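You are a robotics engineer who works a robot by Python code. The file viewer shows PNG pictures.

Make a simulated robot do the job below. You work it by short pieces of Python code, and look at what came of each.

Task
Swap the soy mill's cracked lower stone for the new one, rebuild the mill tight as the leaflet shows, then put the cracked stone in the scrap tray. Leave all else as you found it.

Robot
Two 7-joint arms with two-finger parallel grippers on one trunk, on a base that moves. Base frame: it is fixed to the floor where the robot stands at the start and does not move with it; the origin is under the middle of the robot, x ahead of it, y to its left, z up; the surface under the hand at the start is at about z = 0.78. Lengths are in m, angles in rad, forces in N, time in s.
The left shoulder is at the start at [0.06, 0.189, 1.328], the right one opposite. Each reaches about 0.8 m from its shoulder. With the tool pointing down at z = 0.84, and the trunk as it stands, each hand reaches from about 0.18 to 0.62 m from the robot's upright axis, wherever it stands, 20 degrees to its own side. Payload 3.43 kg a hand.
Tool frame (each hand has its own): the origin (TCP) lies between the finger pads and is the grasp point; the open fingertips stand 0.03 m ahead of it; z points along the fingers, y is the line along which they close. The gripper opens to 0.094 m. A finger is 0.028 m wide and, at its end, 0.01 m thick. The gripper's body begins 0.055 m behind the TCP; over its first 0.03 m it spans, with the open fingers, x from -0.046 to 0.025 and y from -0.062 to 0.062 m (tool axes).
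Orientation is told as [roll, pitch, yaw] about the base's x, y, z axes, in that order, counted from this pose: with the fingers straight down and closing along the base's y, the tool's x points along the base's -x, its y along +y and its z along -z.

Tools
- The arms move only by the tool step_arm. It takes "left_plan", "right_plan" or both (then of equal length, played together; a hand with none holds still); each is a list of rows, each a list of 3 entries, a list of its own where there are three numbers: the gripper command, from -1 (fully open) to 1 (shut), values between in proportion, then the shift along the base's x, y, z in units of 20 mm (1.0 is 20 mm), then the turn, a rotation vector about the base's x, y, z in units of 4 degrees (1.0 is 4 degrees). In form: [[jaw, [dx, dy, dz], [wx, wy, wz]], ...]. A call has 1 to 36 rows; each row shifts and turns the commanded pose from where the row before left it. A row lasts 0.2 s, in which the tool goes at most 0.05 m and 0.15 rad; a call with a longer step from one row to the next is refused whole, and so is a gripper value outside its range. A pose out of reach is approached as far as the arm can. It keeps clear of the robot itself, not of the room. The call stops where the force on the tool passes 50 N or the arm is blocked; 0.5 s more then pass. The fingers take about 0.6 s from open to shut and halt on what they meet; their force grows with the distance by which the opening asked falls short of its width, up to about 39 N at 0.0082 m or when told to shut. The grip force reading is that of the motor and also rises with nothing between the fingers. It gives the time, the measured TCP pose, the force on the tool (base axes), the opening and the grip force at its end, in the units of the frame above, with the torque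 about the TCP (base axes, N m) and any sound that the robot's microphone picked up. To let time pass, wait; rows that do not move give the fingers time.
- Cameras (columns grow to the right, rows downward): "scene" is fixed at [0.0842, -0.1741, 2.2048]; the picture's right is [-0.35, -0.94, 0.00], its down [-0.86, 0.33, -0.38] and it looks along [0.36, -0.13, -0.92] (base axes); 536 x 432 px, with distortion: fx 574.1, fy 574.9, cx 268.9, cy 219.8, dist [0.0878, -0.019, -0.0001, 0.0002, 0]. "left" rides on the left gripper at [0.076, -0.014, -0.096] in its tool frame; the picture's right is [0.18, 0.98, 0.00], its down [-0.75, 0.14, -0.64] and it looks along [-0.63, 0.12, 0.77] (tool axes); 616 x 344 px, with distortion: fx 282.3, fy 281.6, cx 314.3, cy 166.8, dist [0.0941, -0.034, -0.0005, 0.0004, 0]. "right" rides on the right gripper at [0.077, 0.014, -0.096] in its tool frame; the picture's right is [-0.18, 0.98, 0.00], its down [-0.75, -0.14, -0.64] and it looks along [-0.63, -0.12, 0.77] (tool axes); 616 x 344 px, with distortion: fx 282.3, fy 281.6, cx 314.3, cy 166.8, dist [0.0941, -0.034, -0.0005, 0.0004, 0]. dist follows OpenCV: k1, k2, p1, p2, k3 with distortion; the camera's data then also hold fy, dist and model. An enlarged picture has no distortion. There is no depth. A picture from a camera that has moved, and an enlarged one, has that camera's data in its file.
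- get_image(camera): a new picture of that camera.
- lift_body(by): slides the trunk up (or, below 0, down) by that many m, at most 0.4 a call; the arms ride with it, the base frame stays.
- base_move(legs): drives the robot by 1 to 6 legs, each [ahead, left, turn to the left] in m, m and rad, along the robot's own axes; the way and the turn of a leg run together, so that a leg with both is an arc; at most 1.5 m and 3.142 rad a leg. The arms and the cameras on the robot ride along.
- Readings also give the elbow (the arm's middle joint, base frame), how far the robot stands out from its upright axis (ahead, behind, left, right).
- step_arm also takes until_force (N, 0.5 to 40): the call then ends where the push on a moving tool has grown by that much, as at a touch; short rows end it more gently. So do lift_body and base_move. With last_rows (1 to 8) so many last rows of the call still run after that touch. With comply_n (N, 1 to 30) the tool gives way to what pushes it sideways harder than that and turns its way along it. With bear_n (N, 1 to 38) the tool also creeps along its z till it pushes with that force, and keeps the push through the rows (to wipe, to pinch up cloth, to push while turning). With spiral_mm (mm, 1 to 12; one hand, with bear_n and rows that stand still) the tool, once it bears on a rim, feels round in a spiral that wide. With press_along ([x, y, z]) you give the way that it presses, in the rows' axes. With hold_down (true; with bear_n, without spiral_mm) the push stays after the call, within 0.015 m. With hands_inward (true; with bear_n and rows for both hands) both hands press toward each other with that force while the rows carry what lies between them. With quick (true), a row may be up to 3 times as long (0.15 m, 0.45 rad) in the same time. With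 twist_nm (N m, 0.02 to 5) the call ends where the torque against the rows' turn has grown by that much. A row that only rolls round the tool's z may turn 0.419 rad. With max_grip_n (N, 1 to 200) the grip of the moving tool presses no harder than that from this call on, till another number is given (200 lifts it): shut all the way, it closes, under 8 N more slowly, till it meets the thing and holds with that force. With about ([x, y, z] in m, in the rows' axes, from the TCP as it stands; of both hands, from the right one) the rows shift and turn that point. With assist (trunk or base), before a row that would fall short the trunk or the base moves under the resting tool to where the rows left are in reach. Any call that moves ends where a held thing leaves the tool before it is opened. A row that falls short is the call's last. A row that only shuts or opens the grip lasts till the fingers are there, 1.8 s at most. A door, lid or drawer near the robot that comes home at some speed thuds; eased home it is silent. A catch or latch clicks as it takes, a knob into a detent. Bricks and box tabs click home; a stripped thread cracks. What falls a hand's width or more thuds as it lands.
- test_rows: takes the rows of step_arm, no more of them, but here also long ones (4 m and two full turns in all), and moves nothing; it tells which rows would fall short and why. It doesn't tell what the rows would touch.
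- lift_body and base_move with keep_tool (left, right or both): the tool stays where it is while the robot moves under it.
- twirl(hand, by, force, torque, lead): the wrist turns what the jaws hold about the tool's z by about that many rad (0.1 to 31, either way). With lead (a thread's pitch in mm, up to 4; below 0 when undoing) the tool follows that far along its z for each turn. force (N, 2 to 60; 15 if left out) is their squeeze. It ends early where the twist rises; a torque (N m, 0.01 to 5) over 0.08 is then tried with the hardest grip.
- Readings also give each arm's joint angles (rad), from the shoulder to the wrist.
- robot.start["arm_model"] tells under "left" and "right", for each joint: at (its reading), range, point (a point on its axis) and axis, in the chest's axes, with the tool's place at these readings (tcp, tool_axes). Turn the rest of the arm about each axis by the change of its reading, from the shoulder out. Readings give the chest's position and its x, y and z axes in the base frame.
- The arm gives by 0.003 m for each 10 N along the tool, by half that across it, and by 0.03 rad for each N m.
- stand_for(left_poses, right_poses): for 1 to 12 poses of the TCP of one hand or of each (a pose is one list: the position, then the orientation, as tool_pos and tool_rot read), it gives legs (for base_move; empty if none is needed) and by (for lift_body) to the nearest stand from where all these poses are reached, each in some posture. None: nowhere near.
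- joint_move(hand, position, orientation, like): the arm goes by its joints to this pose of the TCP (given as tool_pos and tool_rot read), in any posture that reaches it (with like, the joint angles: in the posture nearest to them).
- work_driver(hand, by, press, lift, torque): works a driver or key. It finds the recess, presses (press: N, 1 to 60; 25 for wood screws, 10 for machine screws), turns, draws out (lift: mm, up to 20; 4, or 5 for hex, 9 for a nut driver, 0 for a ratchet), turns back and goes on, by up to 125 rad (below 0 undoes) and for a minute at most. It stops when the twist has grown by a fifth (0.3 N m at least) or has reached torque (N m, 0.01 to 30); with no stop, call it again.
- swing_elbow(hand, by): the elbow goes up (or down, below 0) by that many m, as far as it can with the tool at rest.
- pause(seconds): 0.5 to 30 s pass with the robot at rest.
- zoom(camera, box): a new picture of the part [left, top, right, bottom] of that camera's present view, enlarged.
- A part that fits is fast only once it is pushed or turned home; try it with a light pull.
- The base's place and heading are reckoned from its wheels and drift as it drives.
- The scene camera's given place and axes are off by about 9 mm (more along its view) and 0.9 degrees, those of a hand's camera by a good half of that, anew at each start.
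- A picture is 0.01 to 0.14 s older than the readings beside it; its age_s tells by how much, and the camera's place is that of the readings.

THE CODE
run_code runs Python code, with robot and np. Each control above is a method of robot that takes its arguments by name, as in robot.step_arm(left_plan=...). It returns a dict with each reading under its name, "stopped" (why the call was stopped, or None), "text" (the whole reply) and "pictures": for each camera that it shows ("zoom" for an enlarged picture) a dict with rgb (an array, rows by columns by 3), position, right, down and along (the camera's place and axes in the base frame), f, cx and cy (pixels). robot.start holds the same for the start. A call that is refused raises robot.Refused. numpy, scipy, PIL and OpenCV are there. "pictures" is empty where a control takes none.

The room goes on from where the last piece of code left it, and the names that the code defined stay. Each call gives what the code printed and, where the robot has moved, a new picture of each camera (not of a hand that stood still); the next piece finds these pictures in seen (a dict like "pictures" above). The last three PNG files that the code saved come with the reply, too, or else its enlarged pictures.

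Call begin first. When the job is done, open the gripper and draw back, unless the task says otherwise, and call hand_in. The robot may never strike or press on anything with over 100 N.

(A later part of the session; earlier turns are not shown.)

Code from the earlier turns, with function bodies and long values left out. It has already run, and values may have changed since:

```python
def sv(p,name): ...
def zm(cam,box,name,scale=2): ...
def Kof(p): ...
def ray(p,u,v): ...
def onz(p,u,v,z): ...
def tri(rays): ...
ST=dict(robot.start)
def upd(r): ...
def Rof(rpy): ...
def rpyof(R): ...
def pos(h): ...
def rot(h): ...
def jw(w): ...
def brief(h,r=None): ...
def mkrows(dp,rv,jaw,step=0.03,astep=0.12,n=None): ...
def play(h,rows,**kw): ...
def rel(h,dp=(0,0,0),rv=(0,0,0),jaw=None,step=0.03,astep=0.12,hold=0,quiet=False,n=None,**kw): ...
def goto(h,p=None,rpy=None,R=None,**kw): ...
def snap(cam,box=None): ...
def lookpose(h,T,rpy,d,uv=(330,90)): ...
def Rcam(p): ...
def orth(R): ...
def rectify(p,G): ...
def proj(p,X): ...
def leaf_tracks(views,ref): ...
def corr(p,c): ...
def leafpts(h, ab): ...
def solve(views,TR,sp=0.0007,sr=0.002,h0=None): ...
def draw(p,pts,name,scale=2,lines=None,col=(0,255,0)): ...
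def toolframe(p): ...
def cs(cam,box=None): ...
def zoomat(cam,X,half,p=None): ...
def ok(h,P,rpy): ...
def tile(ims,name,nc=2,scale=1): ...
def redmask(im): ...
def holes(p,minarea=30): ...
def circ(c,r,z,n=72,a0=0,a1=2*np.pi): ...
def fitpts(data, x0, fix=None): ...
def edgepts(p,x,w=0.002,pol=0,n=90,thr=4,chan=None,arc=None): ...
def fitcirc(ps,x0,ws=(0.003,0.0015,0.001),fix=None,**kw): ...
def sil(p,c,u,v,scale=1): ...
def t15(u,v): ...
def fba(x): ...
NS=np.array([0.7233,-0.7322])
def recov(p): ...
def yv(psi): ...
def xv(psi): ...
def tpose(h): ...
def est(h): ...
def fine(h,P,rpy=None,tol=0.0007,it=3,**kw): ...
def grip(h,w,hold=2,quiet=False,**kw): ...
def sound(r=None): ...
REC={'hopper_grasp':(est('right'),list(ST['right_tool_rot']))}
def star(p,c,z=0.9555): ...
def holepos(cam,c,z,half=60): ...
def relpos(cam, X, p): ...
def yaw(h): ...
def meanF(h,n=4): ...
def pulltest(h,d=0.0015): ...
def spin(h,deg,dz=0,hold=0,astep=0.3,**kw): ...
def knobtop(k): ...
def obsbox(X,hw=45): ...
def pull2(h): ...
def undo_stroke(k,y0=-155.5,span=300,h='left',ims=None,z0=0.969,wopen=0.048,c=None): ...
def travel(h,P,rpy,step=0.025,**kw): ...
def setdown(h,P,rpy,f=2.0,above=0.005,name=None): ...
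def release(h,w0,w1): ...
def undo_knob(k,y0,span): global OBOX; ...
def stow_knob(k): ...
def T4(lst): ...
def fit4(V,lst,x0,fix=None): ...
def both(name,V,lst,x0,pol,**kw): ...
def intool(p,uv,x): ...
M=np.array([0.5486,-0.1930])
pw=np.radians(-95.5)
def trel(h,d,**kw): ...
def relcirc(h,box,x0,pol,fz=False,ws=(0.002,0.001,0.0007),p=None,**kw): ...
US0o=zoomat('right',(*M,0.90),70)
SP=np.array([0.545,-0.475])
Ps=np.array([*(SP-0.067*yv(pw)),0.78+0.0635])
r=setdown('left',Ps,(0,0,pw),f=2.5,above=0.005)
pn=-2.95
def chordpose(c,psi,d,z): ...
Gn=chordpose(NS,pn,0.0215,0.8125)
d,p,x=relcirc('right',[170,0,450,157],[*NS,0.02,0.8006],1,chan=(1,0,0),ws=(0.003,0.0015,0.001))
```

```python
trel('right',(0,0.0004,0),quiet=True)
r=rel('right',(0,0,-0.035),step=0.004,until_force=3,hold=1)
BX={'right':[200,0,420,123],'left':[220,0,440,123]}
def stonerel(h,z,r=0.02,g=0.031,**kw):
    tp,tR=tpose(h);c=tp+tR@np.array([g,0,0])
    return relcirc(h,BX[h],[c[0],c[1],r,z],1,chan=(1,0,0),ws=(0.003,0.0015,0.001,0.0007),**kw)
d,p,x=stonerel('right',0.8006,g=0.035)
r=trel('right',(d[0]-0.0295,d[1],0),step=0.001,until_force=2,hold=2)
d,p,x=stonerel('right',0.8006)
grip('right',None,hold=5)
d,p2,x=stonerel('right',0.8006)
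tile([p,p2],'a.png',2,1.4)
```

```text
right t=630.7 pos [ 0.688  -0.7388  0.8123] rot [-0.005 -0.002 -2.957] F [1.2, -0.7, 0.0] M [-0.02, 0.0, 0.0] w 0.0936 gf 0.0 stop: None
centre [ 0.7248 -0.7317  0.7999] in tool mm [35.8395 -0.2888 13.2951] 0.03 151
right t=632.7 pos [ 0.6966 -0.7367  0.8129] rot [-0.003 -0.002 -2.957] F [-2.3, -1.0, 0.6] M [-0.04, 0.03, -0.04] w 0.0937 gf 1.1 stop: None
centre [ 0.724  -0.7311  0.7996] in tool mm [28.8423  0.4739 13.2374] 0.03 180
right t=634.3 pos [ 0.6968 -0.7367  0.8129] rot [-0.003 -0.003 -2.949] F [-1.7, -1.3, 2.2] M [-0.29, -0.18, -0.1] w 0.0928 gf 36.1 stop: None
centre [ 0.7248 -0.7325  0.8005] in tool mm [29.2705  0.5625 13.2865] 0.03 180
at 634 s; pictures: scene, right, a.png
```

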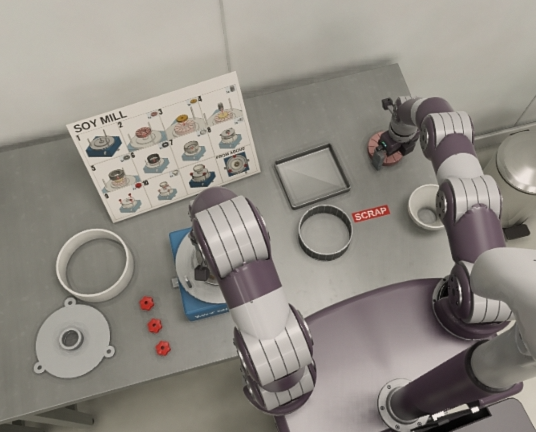

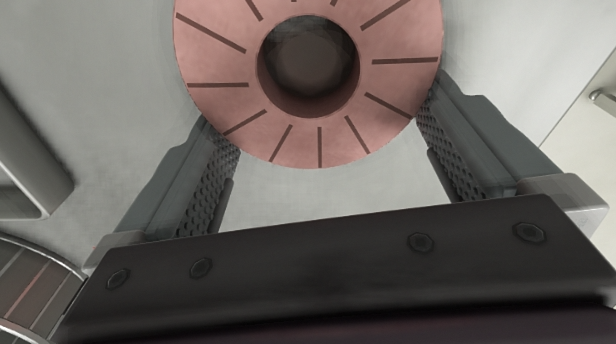

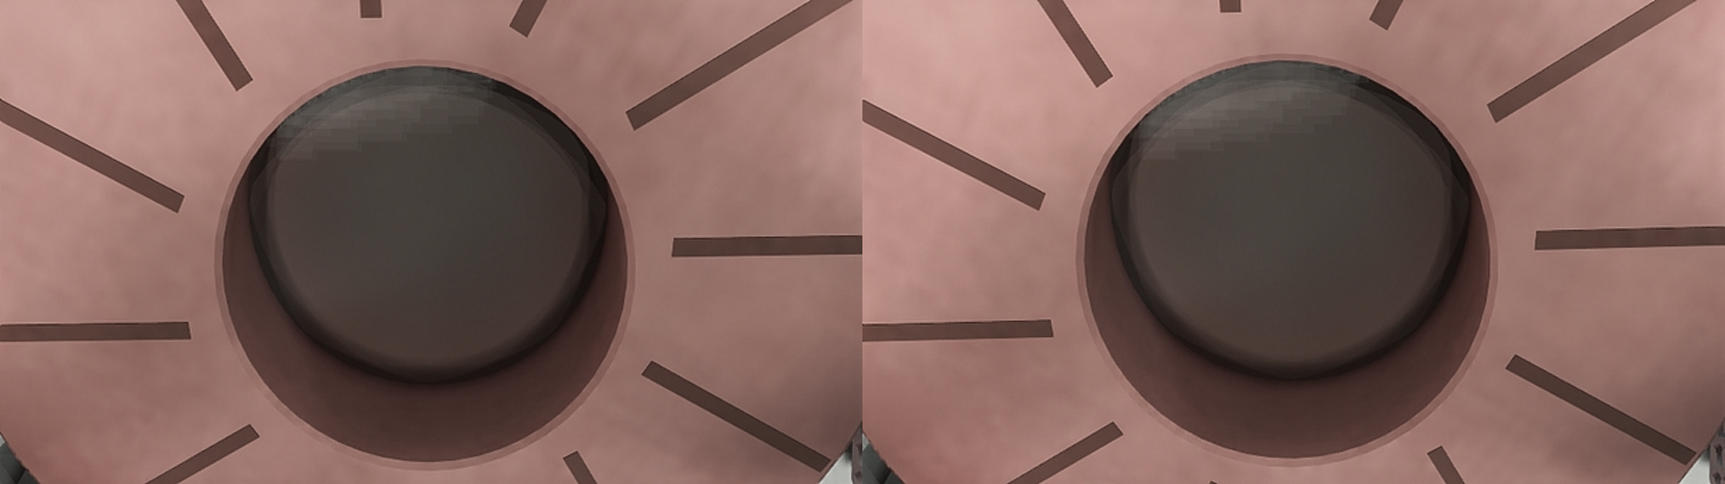

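```python
rel('right',(0,0,0.007),step=0.002,hold=3)
d,p,x=stonerel('right',0.807)
for i in range(2):
    r=upd(robot.pause(seconds=15));brief('right')
    d,p2,x=stonerel('right',0.807)
tile([p,p2],'a.png',2,1.4)
```

```text
right t=635.8 pos [ 0.695  -0.7375  0.8207] rot [-0.001 -0.003 -2.949] F [0.5, 0.8, -3.2] M [-0.04, 0.11, -0.01] w 0.0928 gf 36.1 stop: None
centre [ 0.725  -0.7328  0.807 ] in tool mm [29.3236  0.5871 13.3125] 0.03 180
right t=650.8 pos [ 0.6951 -0.7376  0.8206] rot [-0.001 -0.001 -2.949] F [0.4, -0.4, -2.4] M [-0.05, 0.09, 0.0] w 0.0927 gf 35.2 stop: None
centre [ 0.7252 -0.7328  0.8069] in tool mm [29.3722  0.5915 13.3055] 0.03 180
right t=665.8 pos [ 0.6951 -0.7376  0.8206] rot [-0.001 -0.001 -2.949] F [-0.1, 0.5, -2.7] M [-0.02, 0.09, 0.02] w 0.0927 gf 35.8 stop: None
centre [ 0.7253 -0.7328  0.8069] in tool mm [29.4232  0.6022 13.2789] 0.01 180
at 666 s; pictures: scene, right, a.png
```

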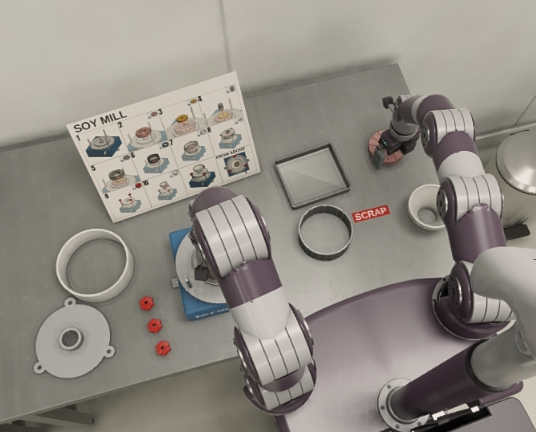

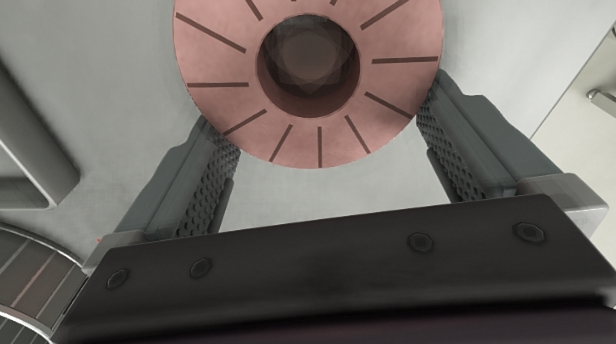

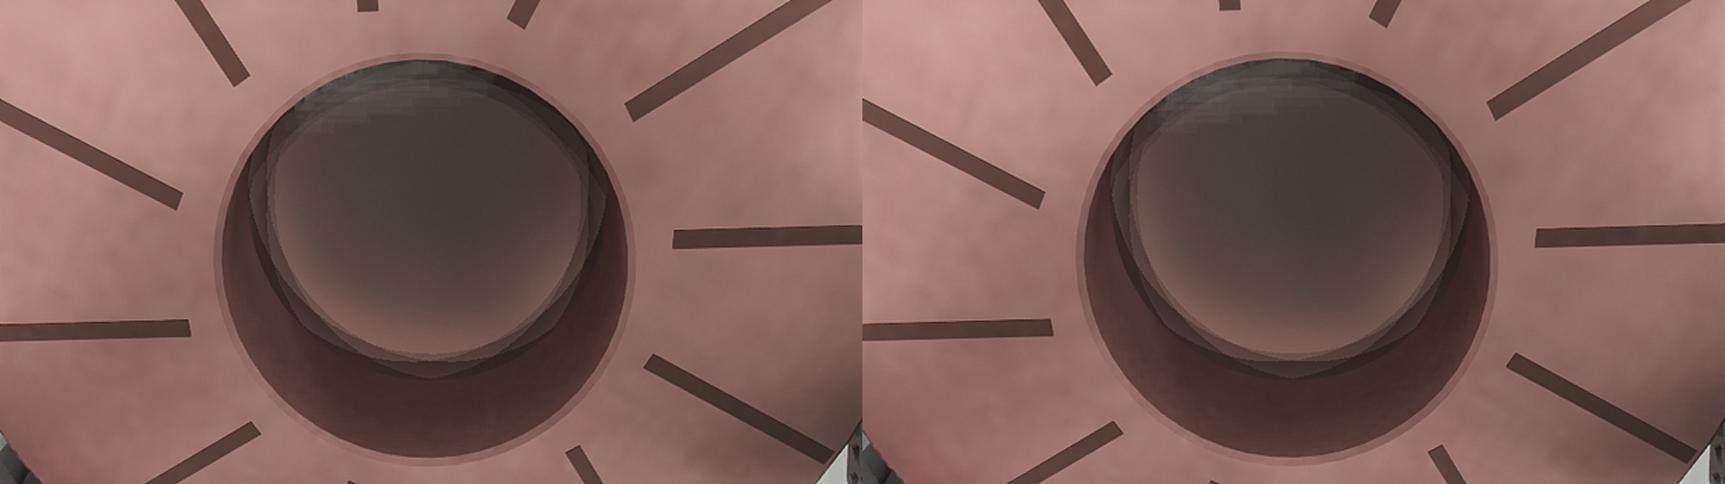

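```python
r=rel('right',(0,0,-0.012),step=0.001,until_force=4)
rel('right',(0,0,-0.0005),hold=2)
grip('right',0.094,hold=3)
trel('right',(-0.008,0,0),step=0.002,hold=1,quiet=True)
rel('right',(0,0,0.035),step=0.007,quiet=True)
d,p,x=stonerel('right',0.8006,g=0.037);NS=x[:2]
rel('right',(0,0,0.10),quiet=True)
travel('right',(0.55,-0.72,1.02),(0,0,-1.5))
travel('right',(0.52,-0.66,1.06),(0,0,0));print(ST['right_joint angles'])
def observer():
    for rpy,d in [((0,-0.8,1.35),0.43),((0,-0.75,1.35),0.42),((0,-0.8,1.2),0.42),((0,-0.9,1.35),0.44)]:
        P=lookpose('right',(*M,0.90),rpy,d,(305,95));print(P)
        if ok('right',P,rpy):
            goto('right',P,rpy,jaw=-1);print(ST['right_joint angles']);return
observer()
```

```text
right t=668.4 pos [ 0.6949 -0.7372  0.8138] rot [-0.001 -0.001 -2.949] F [0.3, 0.7, -2.6] M [0.0, 0.03, -0.03] w 0.0927 gf 35.2 stop: stopped in row 10 (right hand): the force on the tool changed by as much as was asked; the commanded pose now lies on the row's line, as far along as the tool got
right t=669.0 pos [ 0.6949 -0.7372  0.8139] rot [-0.001 -0.001 -2.949] F [-0.7, -0.2, -2.1] M [0.05, 0.06, -0.01] w 0.0927 gf 35.4 stop: None
right t=670.0 pos [ 0.695  -0.7373  0.8137] rot [-0.003 -0.001 -2.949] F [-0.2, -0.5, 0.1] M [-0.01, 0.04, -0.01] w 0.0941 gf 0.0 stop: None
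centre [ 0.7254 -0.7319  0.8005] in tool mm [37.9363  1.0162 48.3957] 0.03 117
[0.19, 0.326, 0.319, 2.065, -0.012, 0.429, -0.178]
[ 0.4554 -0.4614  1.0269]
right t=683.1 pos [ 0.4556 -0.4627  1.0264] rot [ 0.006 -0.804  1.35 ] F [-0.2, -1.0, 0.4] M [0.0, -0.01, 0.04] w 0.0941 gf 0.0 stop: None
[0.049, -0.15, 1.318, 1.803, 1.571, 0.791, -2.899]
at 683 s; pictures: scene, right, 794_zoom.png
```

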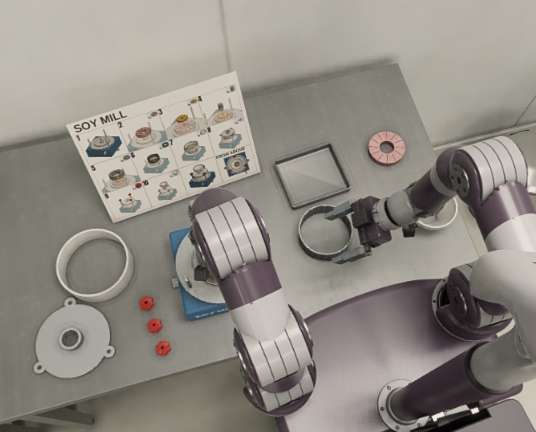

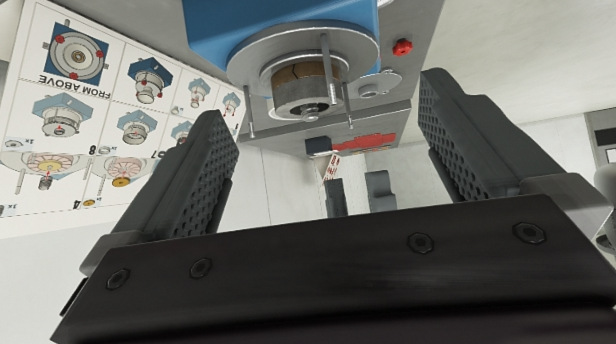

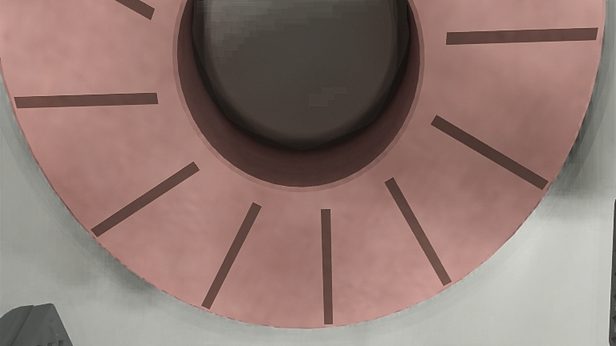

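```python
pu=np.radians(-5.5)
def chord_pick(h,c,psi,ztop,zt,rb,pol=1,chan=(1,0,0),safe=0.035,dirn=None):
    # zt: TCP height at the grip; rb: bore radius
    G=chordpose(c,psi,0.0215,zt)
    travel(h,G+[0,0,safe+0.03],(0,0,psi),jaw=-1)
    fine(h,G+[0,0,safe],(0,0,psi),it=2)
    box={'left':[170,0,490,180],'right':[150,0,470,180]}[h]
    def meas(g,ws):
        tp,tR=tpose(h);cc=tp+tR@np.array([g,0,0])
        return relcirc(h,box,[cc[0],cc[1],rb,ztop],pol,chan=chan,ws=ws)
    d,p0,x=meas(0.035,(0.003,0.0015,0.001,0.0007))
    assert abs(d[0]-0.035)<0.004 and abs(d[1])<0.004 and abs(x[3]-ztop)<0.004
    trel(h,(d[0]-0.035,d[1],0),quiet=True)
    r=rel(h,(0,0,-(d[2]-(zt-ztop))),step=0.004,until_force=3,hold=1,quiet=True);assert not r['stopped']
    d,p,x=meas(0.035,(0.003,0.0015,0.001,0.0007))
    r=trel(h,(d[0]-0.030,d[1],0),step=0.001,until_force=3,hold=2)
    d,p1,x=meas(0.030,(0.003,0.0015,0.001,0.0007))
    grip(h,None,hold=5)
    d,p2,x=meas(0.030,(0.003,0.0015,0.001,0.0007))
    return d,[draw(p0,[],None,1,[circ(c,rb,ztop)]),draw(p2,[],None,1,[circ(x,rb,x[3]),circ(x,0.05,x[3])])]
d,ims=chord_pick('left',M,pu,0.9236,0.9315,0.0293,chan=None)
REC['ustone_grasp']=(est('left'),list(ST['left_tool_rot']),d)
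tile(ims+[zoomat('right',(*M,0.905),70)],'a.png',2,1.4)
```

```text
fine left err mm [1.5858 0.9066 0.3572] rot [0.003, -0.003, -0.09] F [0.4, 0.1, -0.6] j [0.058, 0.536, 0.63, 1.581, -0.009, 0.393, -0.141]
centre [ 0.5502 -0.1921  0.9229] in tool mm [35.3781 -0.5724 43.6718] 0.04 120
centre [ 0.5487 -0.1923  0.925 ] in tool mm [34.3963 -0.7804  7.0405] 0.04 138
left t=691.4 pos [ 0.5802 -0.1969  0.932 ] rot [ 0.003 -0.003 -0.09 ] F [-0.8, -0.1, -0.2] M [0.0, -0.01, -0.01] w 0.094 gf 0.0 stop: None
centre [ 0.5487 -0.1933  0.9238] in tool mm [30.9548  0.3777  8.3194] 0.03 149
left t=693.0 pos [ 0.5799 -0.1964  0.932 ] rot [ 0.003 -0.003 -0.09 ] F [0.6, -0.1, -0.5] M [-0.02, 0.03, 0.02] w 0.0898 gf 39.4 stop: None
centre [ 0.5484 -0.193   0.9238] in tool mm [30.8772  0.2053  8.3628] 0.03 149
at 693 s; pictures: scene, left, a.png
```

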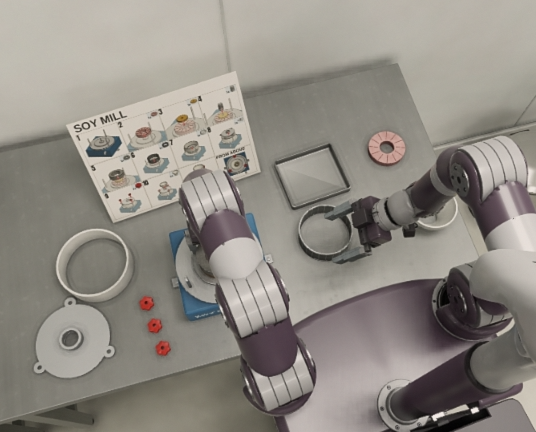

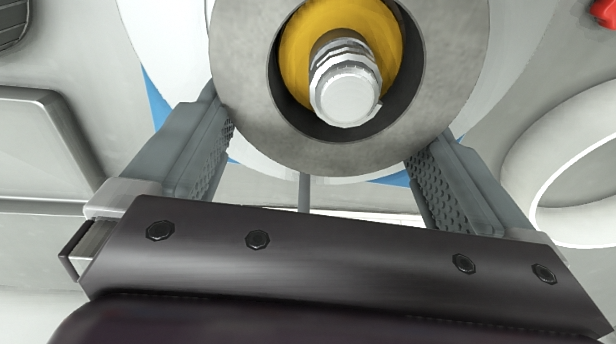

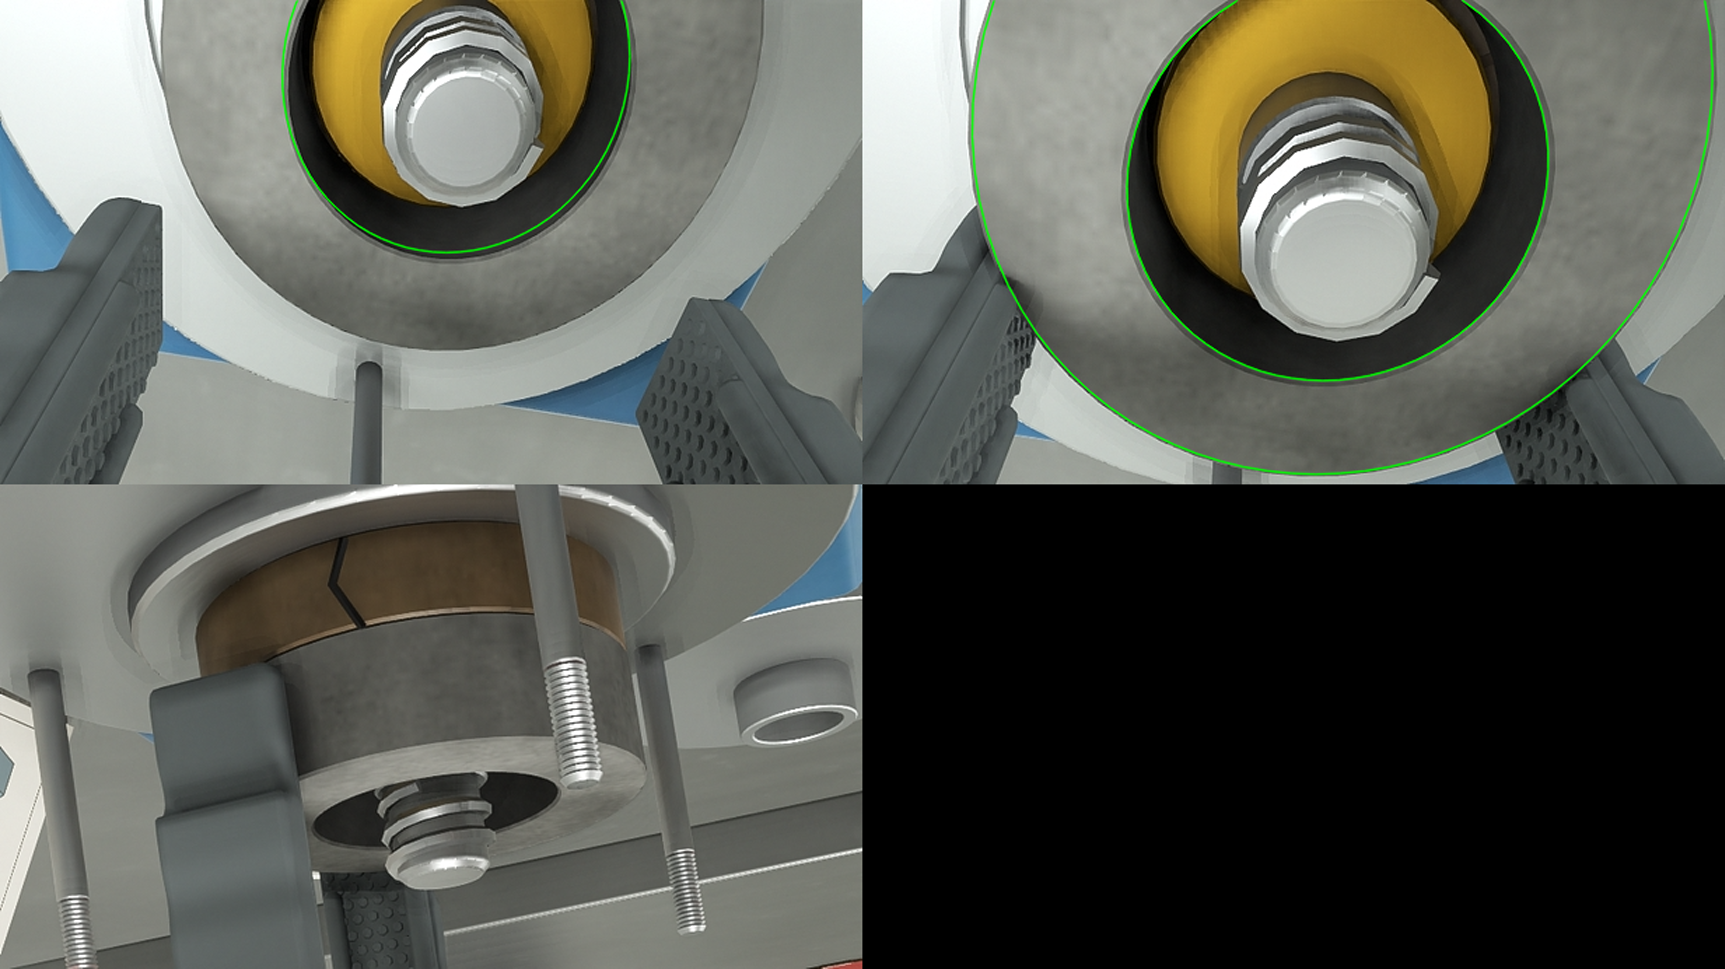

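```python
def meas(h,g,rb,ztop,pol=1,chan=None):
    box={'left':[170,0,490,180],'right':[150,0,470,180]}[h]
    tp,tR=tpose(h);cc=tp+tR@np.array([g,0,0])
    return relcirc(h,box,[cc[0],cc[1],rb,ztop],pol,chan=chan,ws=(0.003,0.0015,0.001,0.0007))
grip('left',0.094,hold=2,quiet=True)
r=trel('left',(0.003,0,0),step=0.0007,until_force=2.5,hold=2)
d,p,x=meas('left',0.029,0.0293,0.9236)
grip('left',None,hold=5)
d,p,x=meas('left',0.029,0.0293,0.9236)
REC['ustone_grasp']=(est('left'),list(ST['left_tool_rot']),d)
r=rel('left',(0,0,0.009),step=0.002,until_force=12,hold=4)
d,p2,x=meas('left',0.029,0.0293,0.932)
tile([p,p2,zoomat('right',(*M,0.905),70)],'a.png',2,1.4)
```

```text
left t=695.6 pos [ 0.578  -0.1972  0.9311] rot [ 0.003 -0.001 -0.09 ] F [-0.6, 0.4, 0.5] M [-0.01, 0.02, 0.0] w 0.094 gf 0.0 stop: None
centre [ 0.548  -0.1927  0.9229] in tool mm [28.2677  0.7346  7.9575] 0.05 162
left t=697.2 pos [ 0.5778 -0.1967  0.9312] rot [ 0.     0.004 -0.089] F [-1.6, -0.4, 0.1] M [0.08, -0.08, 0.04] w 0.0912 gf 38.7 stop: None
centre [ 0.5478 -0.1928  0.9229] in tool mm [28.2268  0.1598  8.0995] 0.04 161
left t=699.2 pos [ 0.5771 -0.1964  0.94  ] rot [ 0.001 -0.001 -0.09 ] F [0.0, 0.7, -3.7] M [-0.07, -0.09, 0.03] w 0.0912 gf 38.8 stop: None
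centre [ 0.5488 -0.1935  0.9305] in tool mm [28.2119  0.1561  8.0473] 0.04 161
at 699 s; pictures: scene, left, a.png
```

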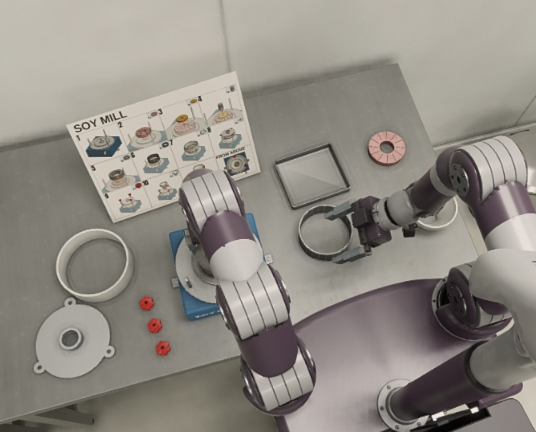

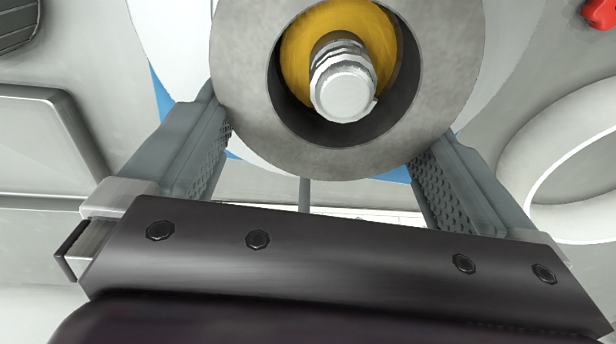

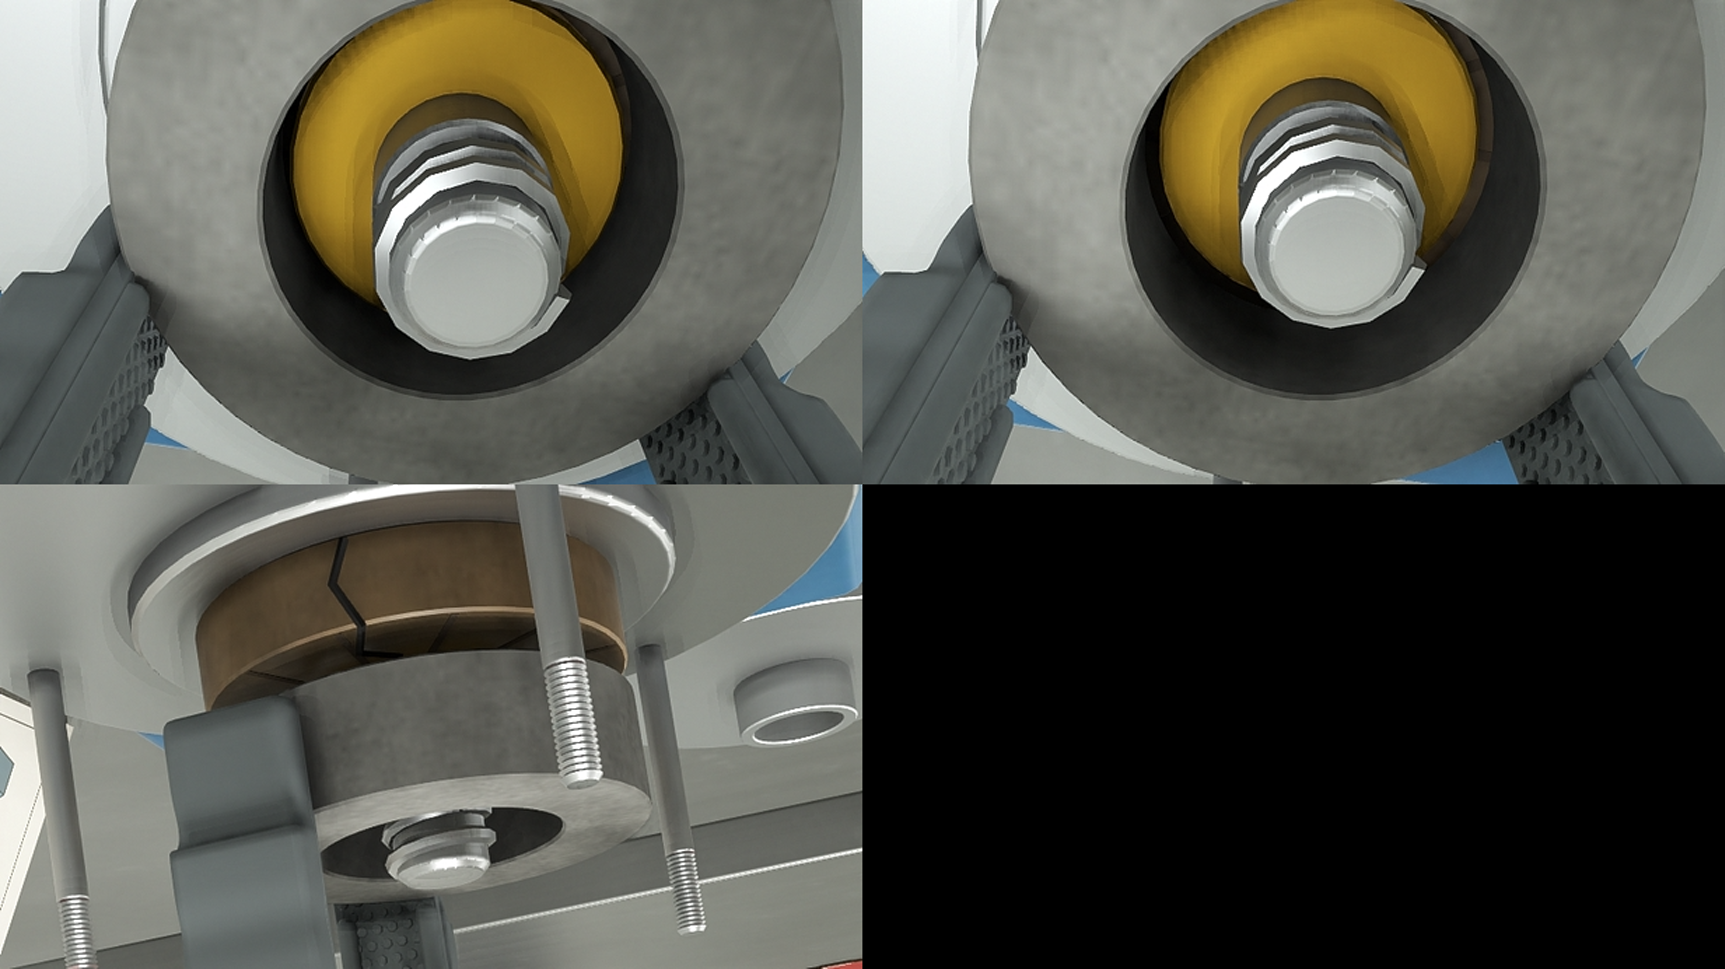

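```python
r=rel('left',(0,0,0.07),step=0.008,until_force=5,hold=1);assert not r['stopped']
NUT0o=zoomat('right',(*M,0.912),52)
def right_aside():
    travel('right',(0.52,-0.72,1.06),(0,0,0));travel('right',(0.45,-0.80,1.06),(0,0,0))
right_aside()
UP=np.array([0.40,-0.425])
Pu=np.array([*(UP-0.0282*xv(pu)),0.78+0.0335])
travel('left',(Pu[0],Pu[1],1.0),(0,0,pu),step=0.015)
d,p2,x=meas('left',0.029,0.0293,0.992)
r=setdown('left',Pu,(0,0,pu),f=4,above=0.005)
print(meanF('left'),ST['left_joint angles'])
draw(NUT0o,[],'a.png')
```

```text
left t=702.4 pos [ 0.5778 -0.1955  1.01  ] rot [ 0.001 -0.001 -0.09 ] F [-0.3, -0.2, -4.4] M [-0.03, -0.09, -0.05] w 0.0912 gf 39.0 stop: None
centre [ 0.3981 -0.4232  0.9916] in tool mm [28.3593 -0.163   7.1601] 0.36 154
fine left err mm [ 0.925   0.6693 -0.4487] rot [-0.001, -0.002, -0.096] F [-0.4, 0.1, -3.5] j [-0.756, 0.738, 1.045, 1.309, -0.023, 0.047, 0.677]
left t=717.8 pos [ 0.4282 -0.4266  0.8134] rot [-0.001 -0.002 -0.096] F [0.9, 0.3, -2.8] M [-0.02, -0.07, 0.01] w 0.0912 gf 39.1 stop: stopped in row 7 (left hand): the force on the tool changed by as much as was asked; the commanded pose now lies on the row's line, as far along as the tool got
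(array([ 0.4, -0.6, -3. ]), array([ 0.02, -0.13, -0.01])) [-0.757, 0.754, 1.047, 1.299, -0.024, 0.04, 0.682]
at 719 s; pictures: scene, right, left, a.png
```

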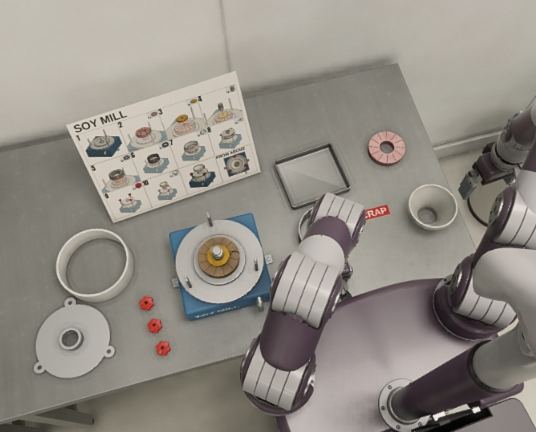

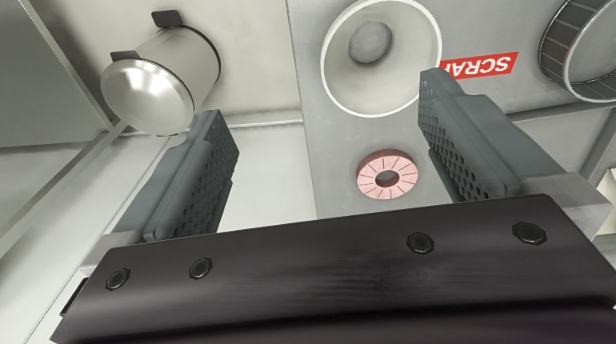

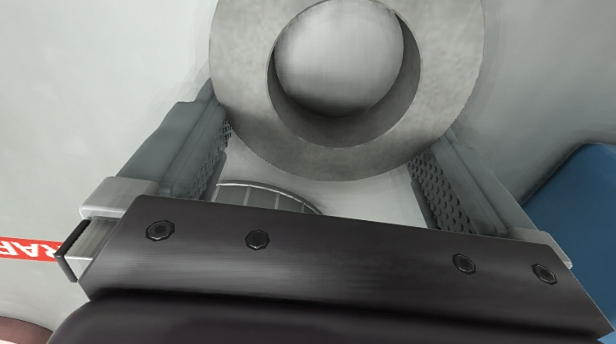

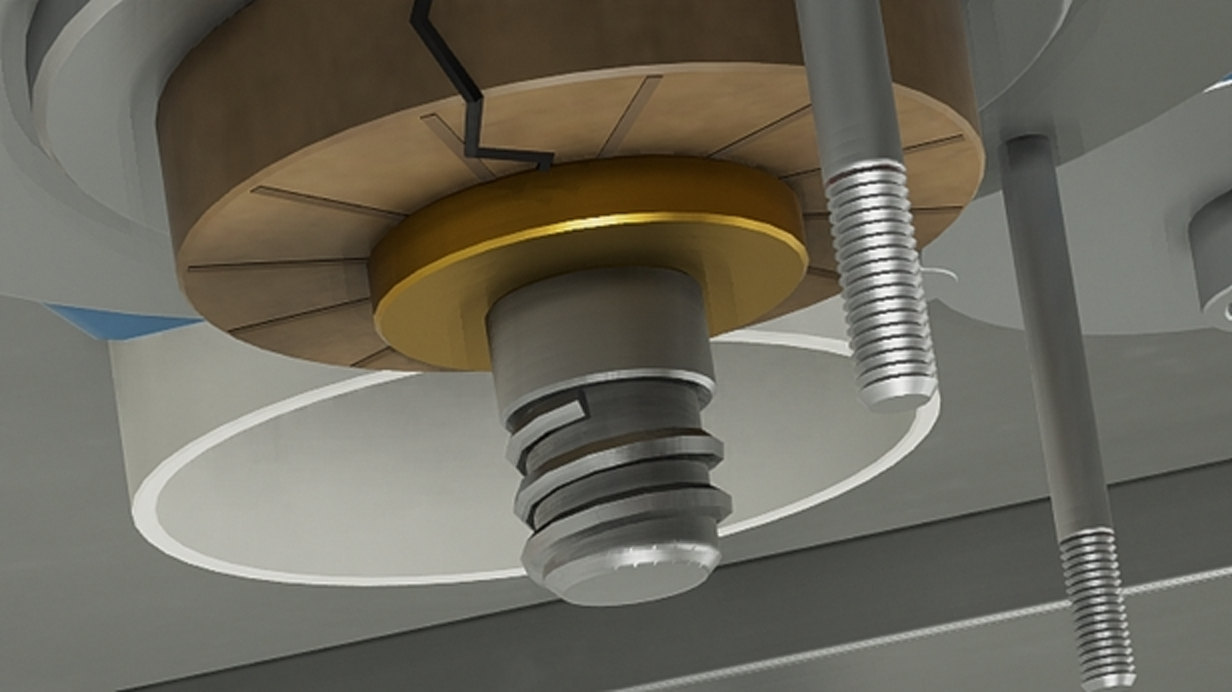

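```python
def chord_release(h,rb,ztop,chan=None):
    rel(h,(0,0,-0.0007),hold=2,quiet=True)
    grip(h,0.094,hold=3,quiet=True)
    trel(h,(-0.008,0,0),step=0.002,hold=1,quiet=True)
    rel(h,(0,0,0.035),step=0.007,quiet=True)
    return meas(h,0.036,rb,ztop,chan=chan)
d,p,x=chord_release('left',0.0293,0.806);UP=x[:2]
rel('left',(0,0,0.17),quiet=True)
for n,uv in [('stone top',(178,268)),('stone top',(985,160)),('w bot',(368,270)),('w bot',(801,208)),('w top',(376,322)),('w top',(808,262)),('nut bot',(486,320)),('nut bot',(704,292)),('cyl top',(502,420)),('cyl top',(715,385)),('fl',(506,450)),('fl',(724,452)),('fl',(514,500)),('fl',(733,503)),('fl',(521,555)),('top',(543,575)),('top',(721,553))]:
    print(n,sil(NUT0o,M,*uv,2))
travel('left',(*M,1.03),(0,0,0),jaw=jw(0.045))
observer()
fine('left',(*M,0.98),(0,0,0))
NUT0=zoomat('left',(*M,0.925),90);draw(NUT0,[(*M,0.94)],'a.png',2,[circ(M,0.0275,0.904),circ(M,0.0085,0.9405),circ(M,0.05,0.898)])
```

```text
centre [ 0.3983 -0.4234  0.8046] in tool mm [37.0181 -0.3317 41.6771] 0.04 118
stone top [0.0516 0.8965]
stone top [0.0479 0.8983]
w bot [0.0287 0.8988]
w bot [0.025  0.8993]
w top [0.0287 0.9054]
w top [0.0248 0.9061]
nut bot [0.0153 0.9067]
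nut bot [0.0117 0.9074]
cyl top [0.0151 0.9194]
cyl top [0.0113 0.9191]
fl [0.0152 0.9232]
fl [0.0112 0.9275]
fl [0.0151 0.9295]
fl [0.0113 0.934 ]
fl [0.0152 0.9364]
top [0.0129 0.9392]
top [0.0089 0.9398]
[ 0.4554 -0.4614  1.0269]
right t=730.6 pos [ 0.4575 -0.4616  1.0257] rot [ 0.004 -0.794  1.348] F [0.2, -0.1, 0.2] M [-0.03, -0.01, 0.0] w 0.0941 gf 0.0 stop: None
[0.037, -0.028, 1.168, 1.899, 1.653, 0.782, -2.993]
fine left err mm [-1.2103 -0.4624 -0.4154] rot [0.001, -0.001, 0.002] F [0.5, 0.1, 0.1] j [0.073, 0.316, 0.85, 1.597, -0.003, 0.377, -0.068]
at 733 s; pictures: scene, right, left, a.png
```

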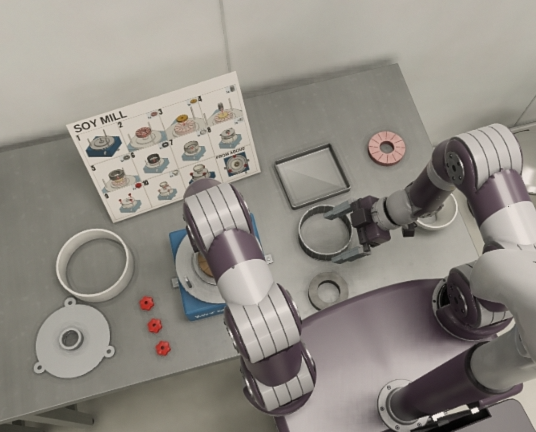

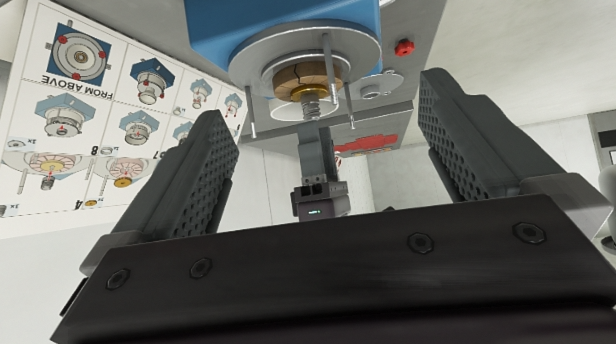

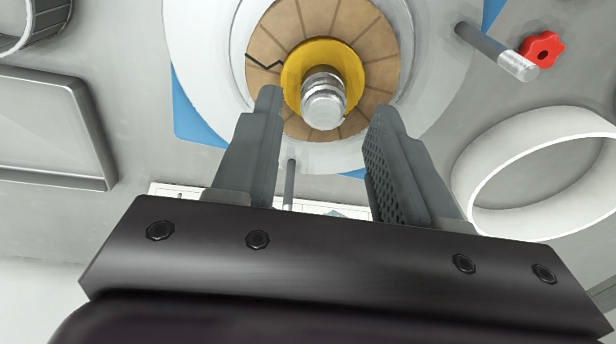

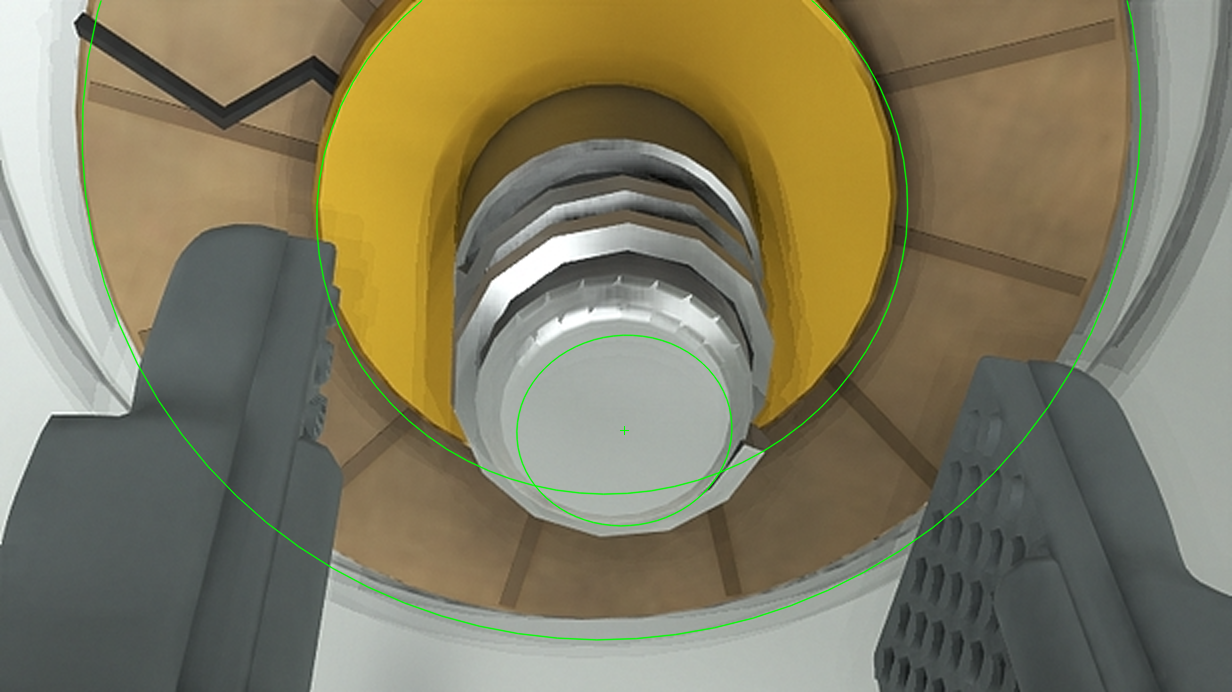

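```python
def washerrel(h,z=0.9055,c=None):
    c=M if c is None else c
    p=zoomat(h,(*c,z),75)
    return relcirc(h,None,[*c,0.0268,z],-1,p=p,chan=(1,0,-1),ws=(0.003,0.0015,0.001),fz=True)
d,p,x=washerrel('left')
trel('left',(d[0],d[1],0),quiet=True)
r=rel('left',(0,0,-0.039),step=0.006,until_force=3,hold=1)
d,p,x=washerrel('left')
if np.abs(d[:2]).max()>0.0006: trel('left',(d[0]*0.8,d[1]*0.8,0),hold=1,quiet=True);d,p,x=washerrel('left')
OBOX=obsbox((*M,0.912),45)
NUT1=(cs('left',[250,70,400,154]),cs('right',OBOX))
grip('left',0.034,hold=1,quiet=True)
grip('left',None,hold=4)
for i in range(7):
    r=rel('left',rv=(0,0,np.radians(1.0 if i<4 else 4)),hold=3,quiet=True)
    print(i,round(np.degrees(ST['left_tool_rot'][2]),1),ST['left_force'],ST['left_moment'],ST['left_grip_width'],sound()[1:])
    if abs(ST['left_moment'][2])>0.6: break
tile([NUT1[0],cs('left',[250,70,400,154]),NUT1[1],cs('right',OBOX)],'a.png',2,1.4)
```

```text
centre [ 0.5464 -0.1942  0.9055] in tool mm [ 0.0498 -0.7382 73.7673] 0.18 106
left t=735.5 pos [ 0.5497 -0.1942  0.9412] rot [0.002 0.003 0.003] F [0.4, 0.6, -0.2] M [-0.01, 0.01, 0.02] w 0.0451 gf 0.0 stop: None
centre [ 0.5473 -0.1922  0.9055] in tool mm [ 0.506   1.0847 34.9605] 0.23 54
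centre [ 0.547  -0.194   0.9055] in tool mm [-0.0999 -0.1837 34.7207] 0.3 57
left t=738.1 pos [ 0.5473 -0.1934  0.9407] rot [0.002 0.004 0.003] F [0.0, -1.7, 1.7] M [0.01, 0.01, 0.02] w 0.0263 gf 39.2 stop: None
0 0.5 [0.9, -1.6, -0.2] [0.0, 0.01, -0.38] 0.0263 []
1 1.4 [-1.1, -0.9, 2.3] [0.0, 0.0, -0.36] 0.0263 []
2 2.7 [1.1, -1.4, -0.5] [0.03, 0.05, -0.33] 0.0264 []
3 3.6 [-1.6, -3.5, 0.1] [-0.02, -0.03, -0.29] 0.0263 []
4 8.0 [0.3, -4.1, 0.1] [-0.02, 0.01, -0.23] 0.0256 []
5 11.1 [-2.0, -4.0, 0.5] [-0.05, -0.05, -0.51] 0.0259 []
6 15.4 [-1.3, -4.4, 0.9] [0.0, -0.09, -0.44] 0.0259 []
at 744 s; pictures: scene, left, a.png
```

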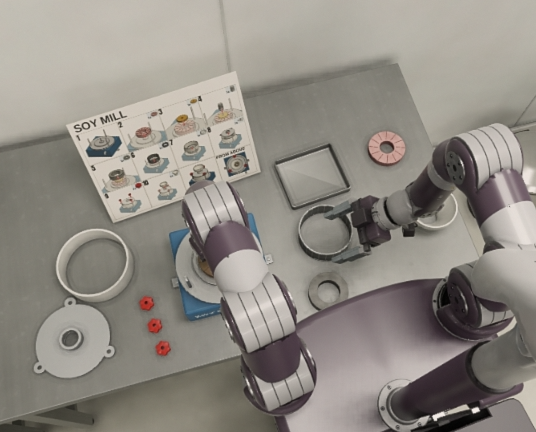

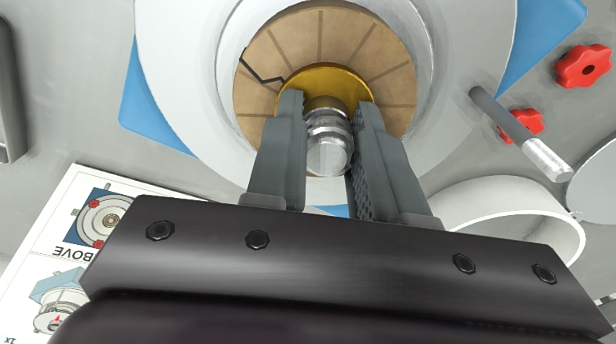

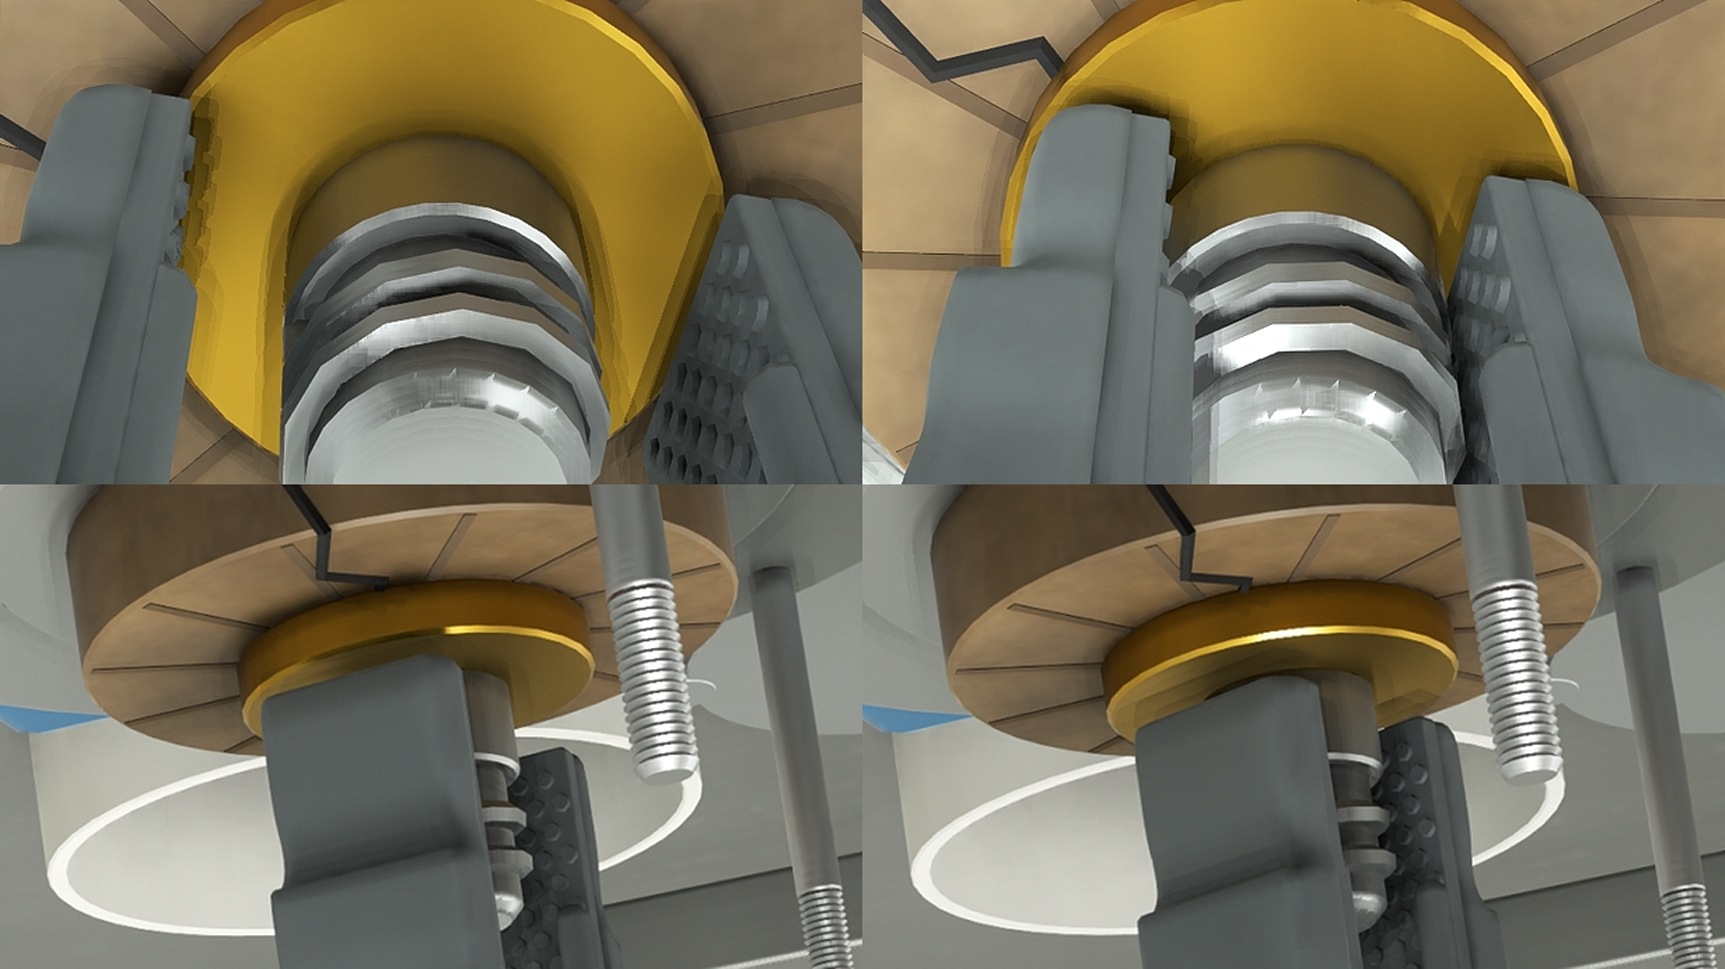

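```python
grip('left',0.036,hold=2,quiet=True)
rel('left',rv=(0,0,-yaw('left')),hold=1,quiet=True)
d,p,x=washerrel('left')
a=cs('left',[260,100,390,173])
grip('left',None,hold=4)
for i in range(7):
    r=rel('left',rv=(0,0,-np.radians(1.0 if i<4 else 4)),hold=3,quiet=True)
    print(i,round(np.degrees(ST['left_tool_rot'][2]),1),ST['left_force'],ST['left_moment'],ST['left_grip_width'],sound()[1:])
    if abs(ST['left_moment'][2])>0.6: break
tile([a,cs('left',[260,100,390,173]),NUT1[1],cs('right',OBOX)],'a.png',2,1.4)
```

```text
centre [ 0.5469 -0.1939  0.9055] in tool mm [-0.5171 -0.5898 33.8734] 0.14 25
left t=748.6 pos [ 0.5479 -0.1933  0.9397] rot [0.001 0.    0.011] F [0.9, -1.4, 0.1] M [0.04, -0.07, 0.04] w 0.0267 gf 39.1 stop: None
0 0.5 [-1.2, -3.3, 0.5] [0.02, -0.07, 0.46] 0.0267 []
1 -0.3 [0.1, -2.1, 0.4] [0.0, -0.02, 0.45] 0.0267 []
2 -1.5 [-0.1, -3.0, -0.5] [-0.02, -0.07, 0.46] 0.0267 []
3 -2.2 [-0.2, -1.6, 0.2] [-0.01, -0.06, 0.53] 0.0267 []
4 -6.5 [0.7, -1.5, -0.2] [-0.01, 0.02, 0.38] 0.0267 []
5 -10.7 [2.1, -2.0, 0.0] [-0.01, 0.0, 0.35] 0.0263 []
6 -15.1 [0.1, -1.7, -0.2] [0.02, -0.01, 0.26] 0.0261 []
at 755 s; pictures: scene, left, a.png
```

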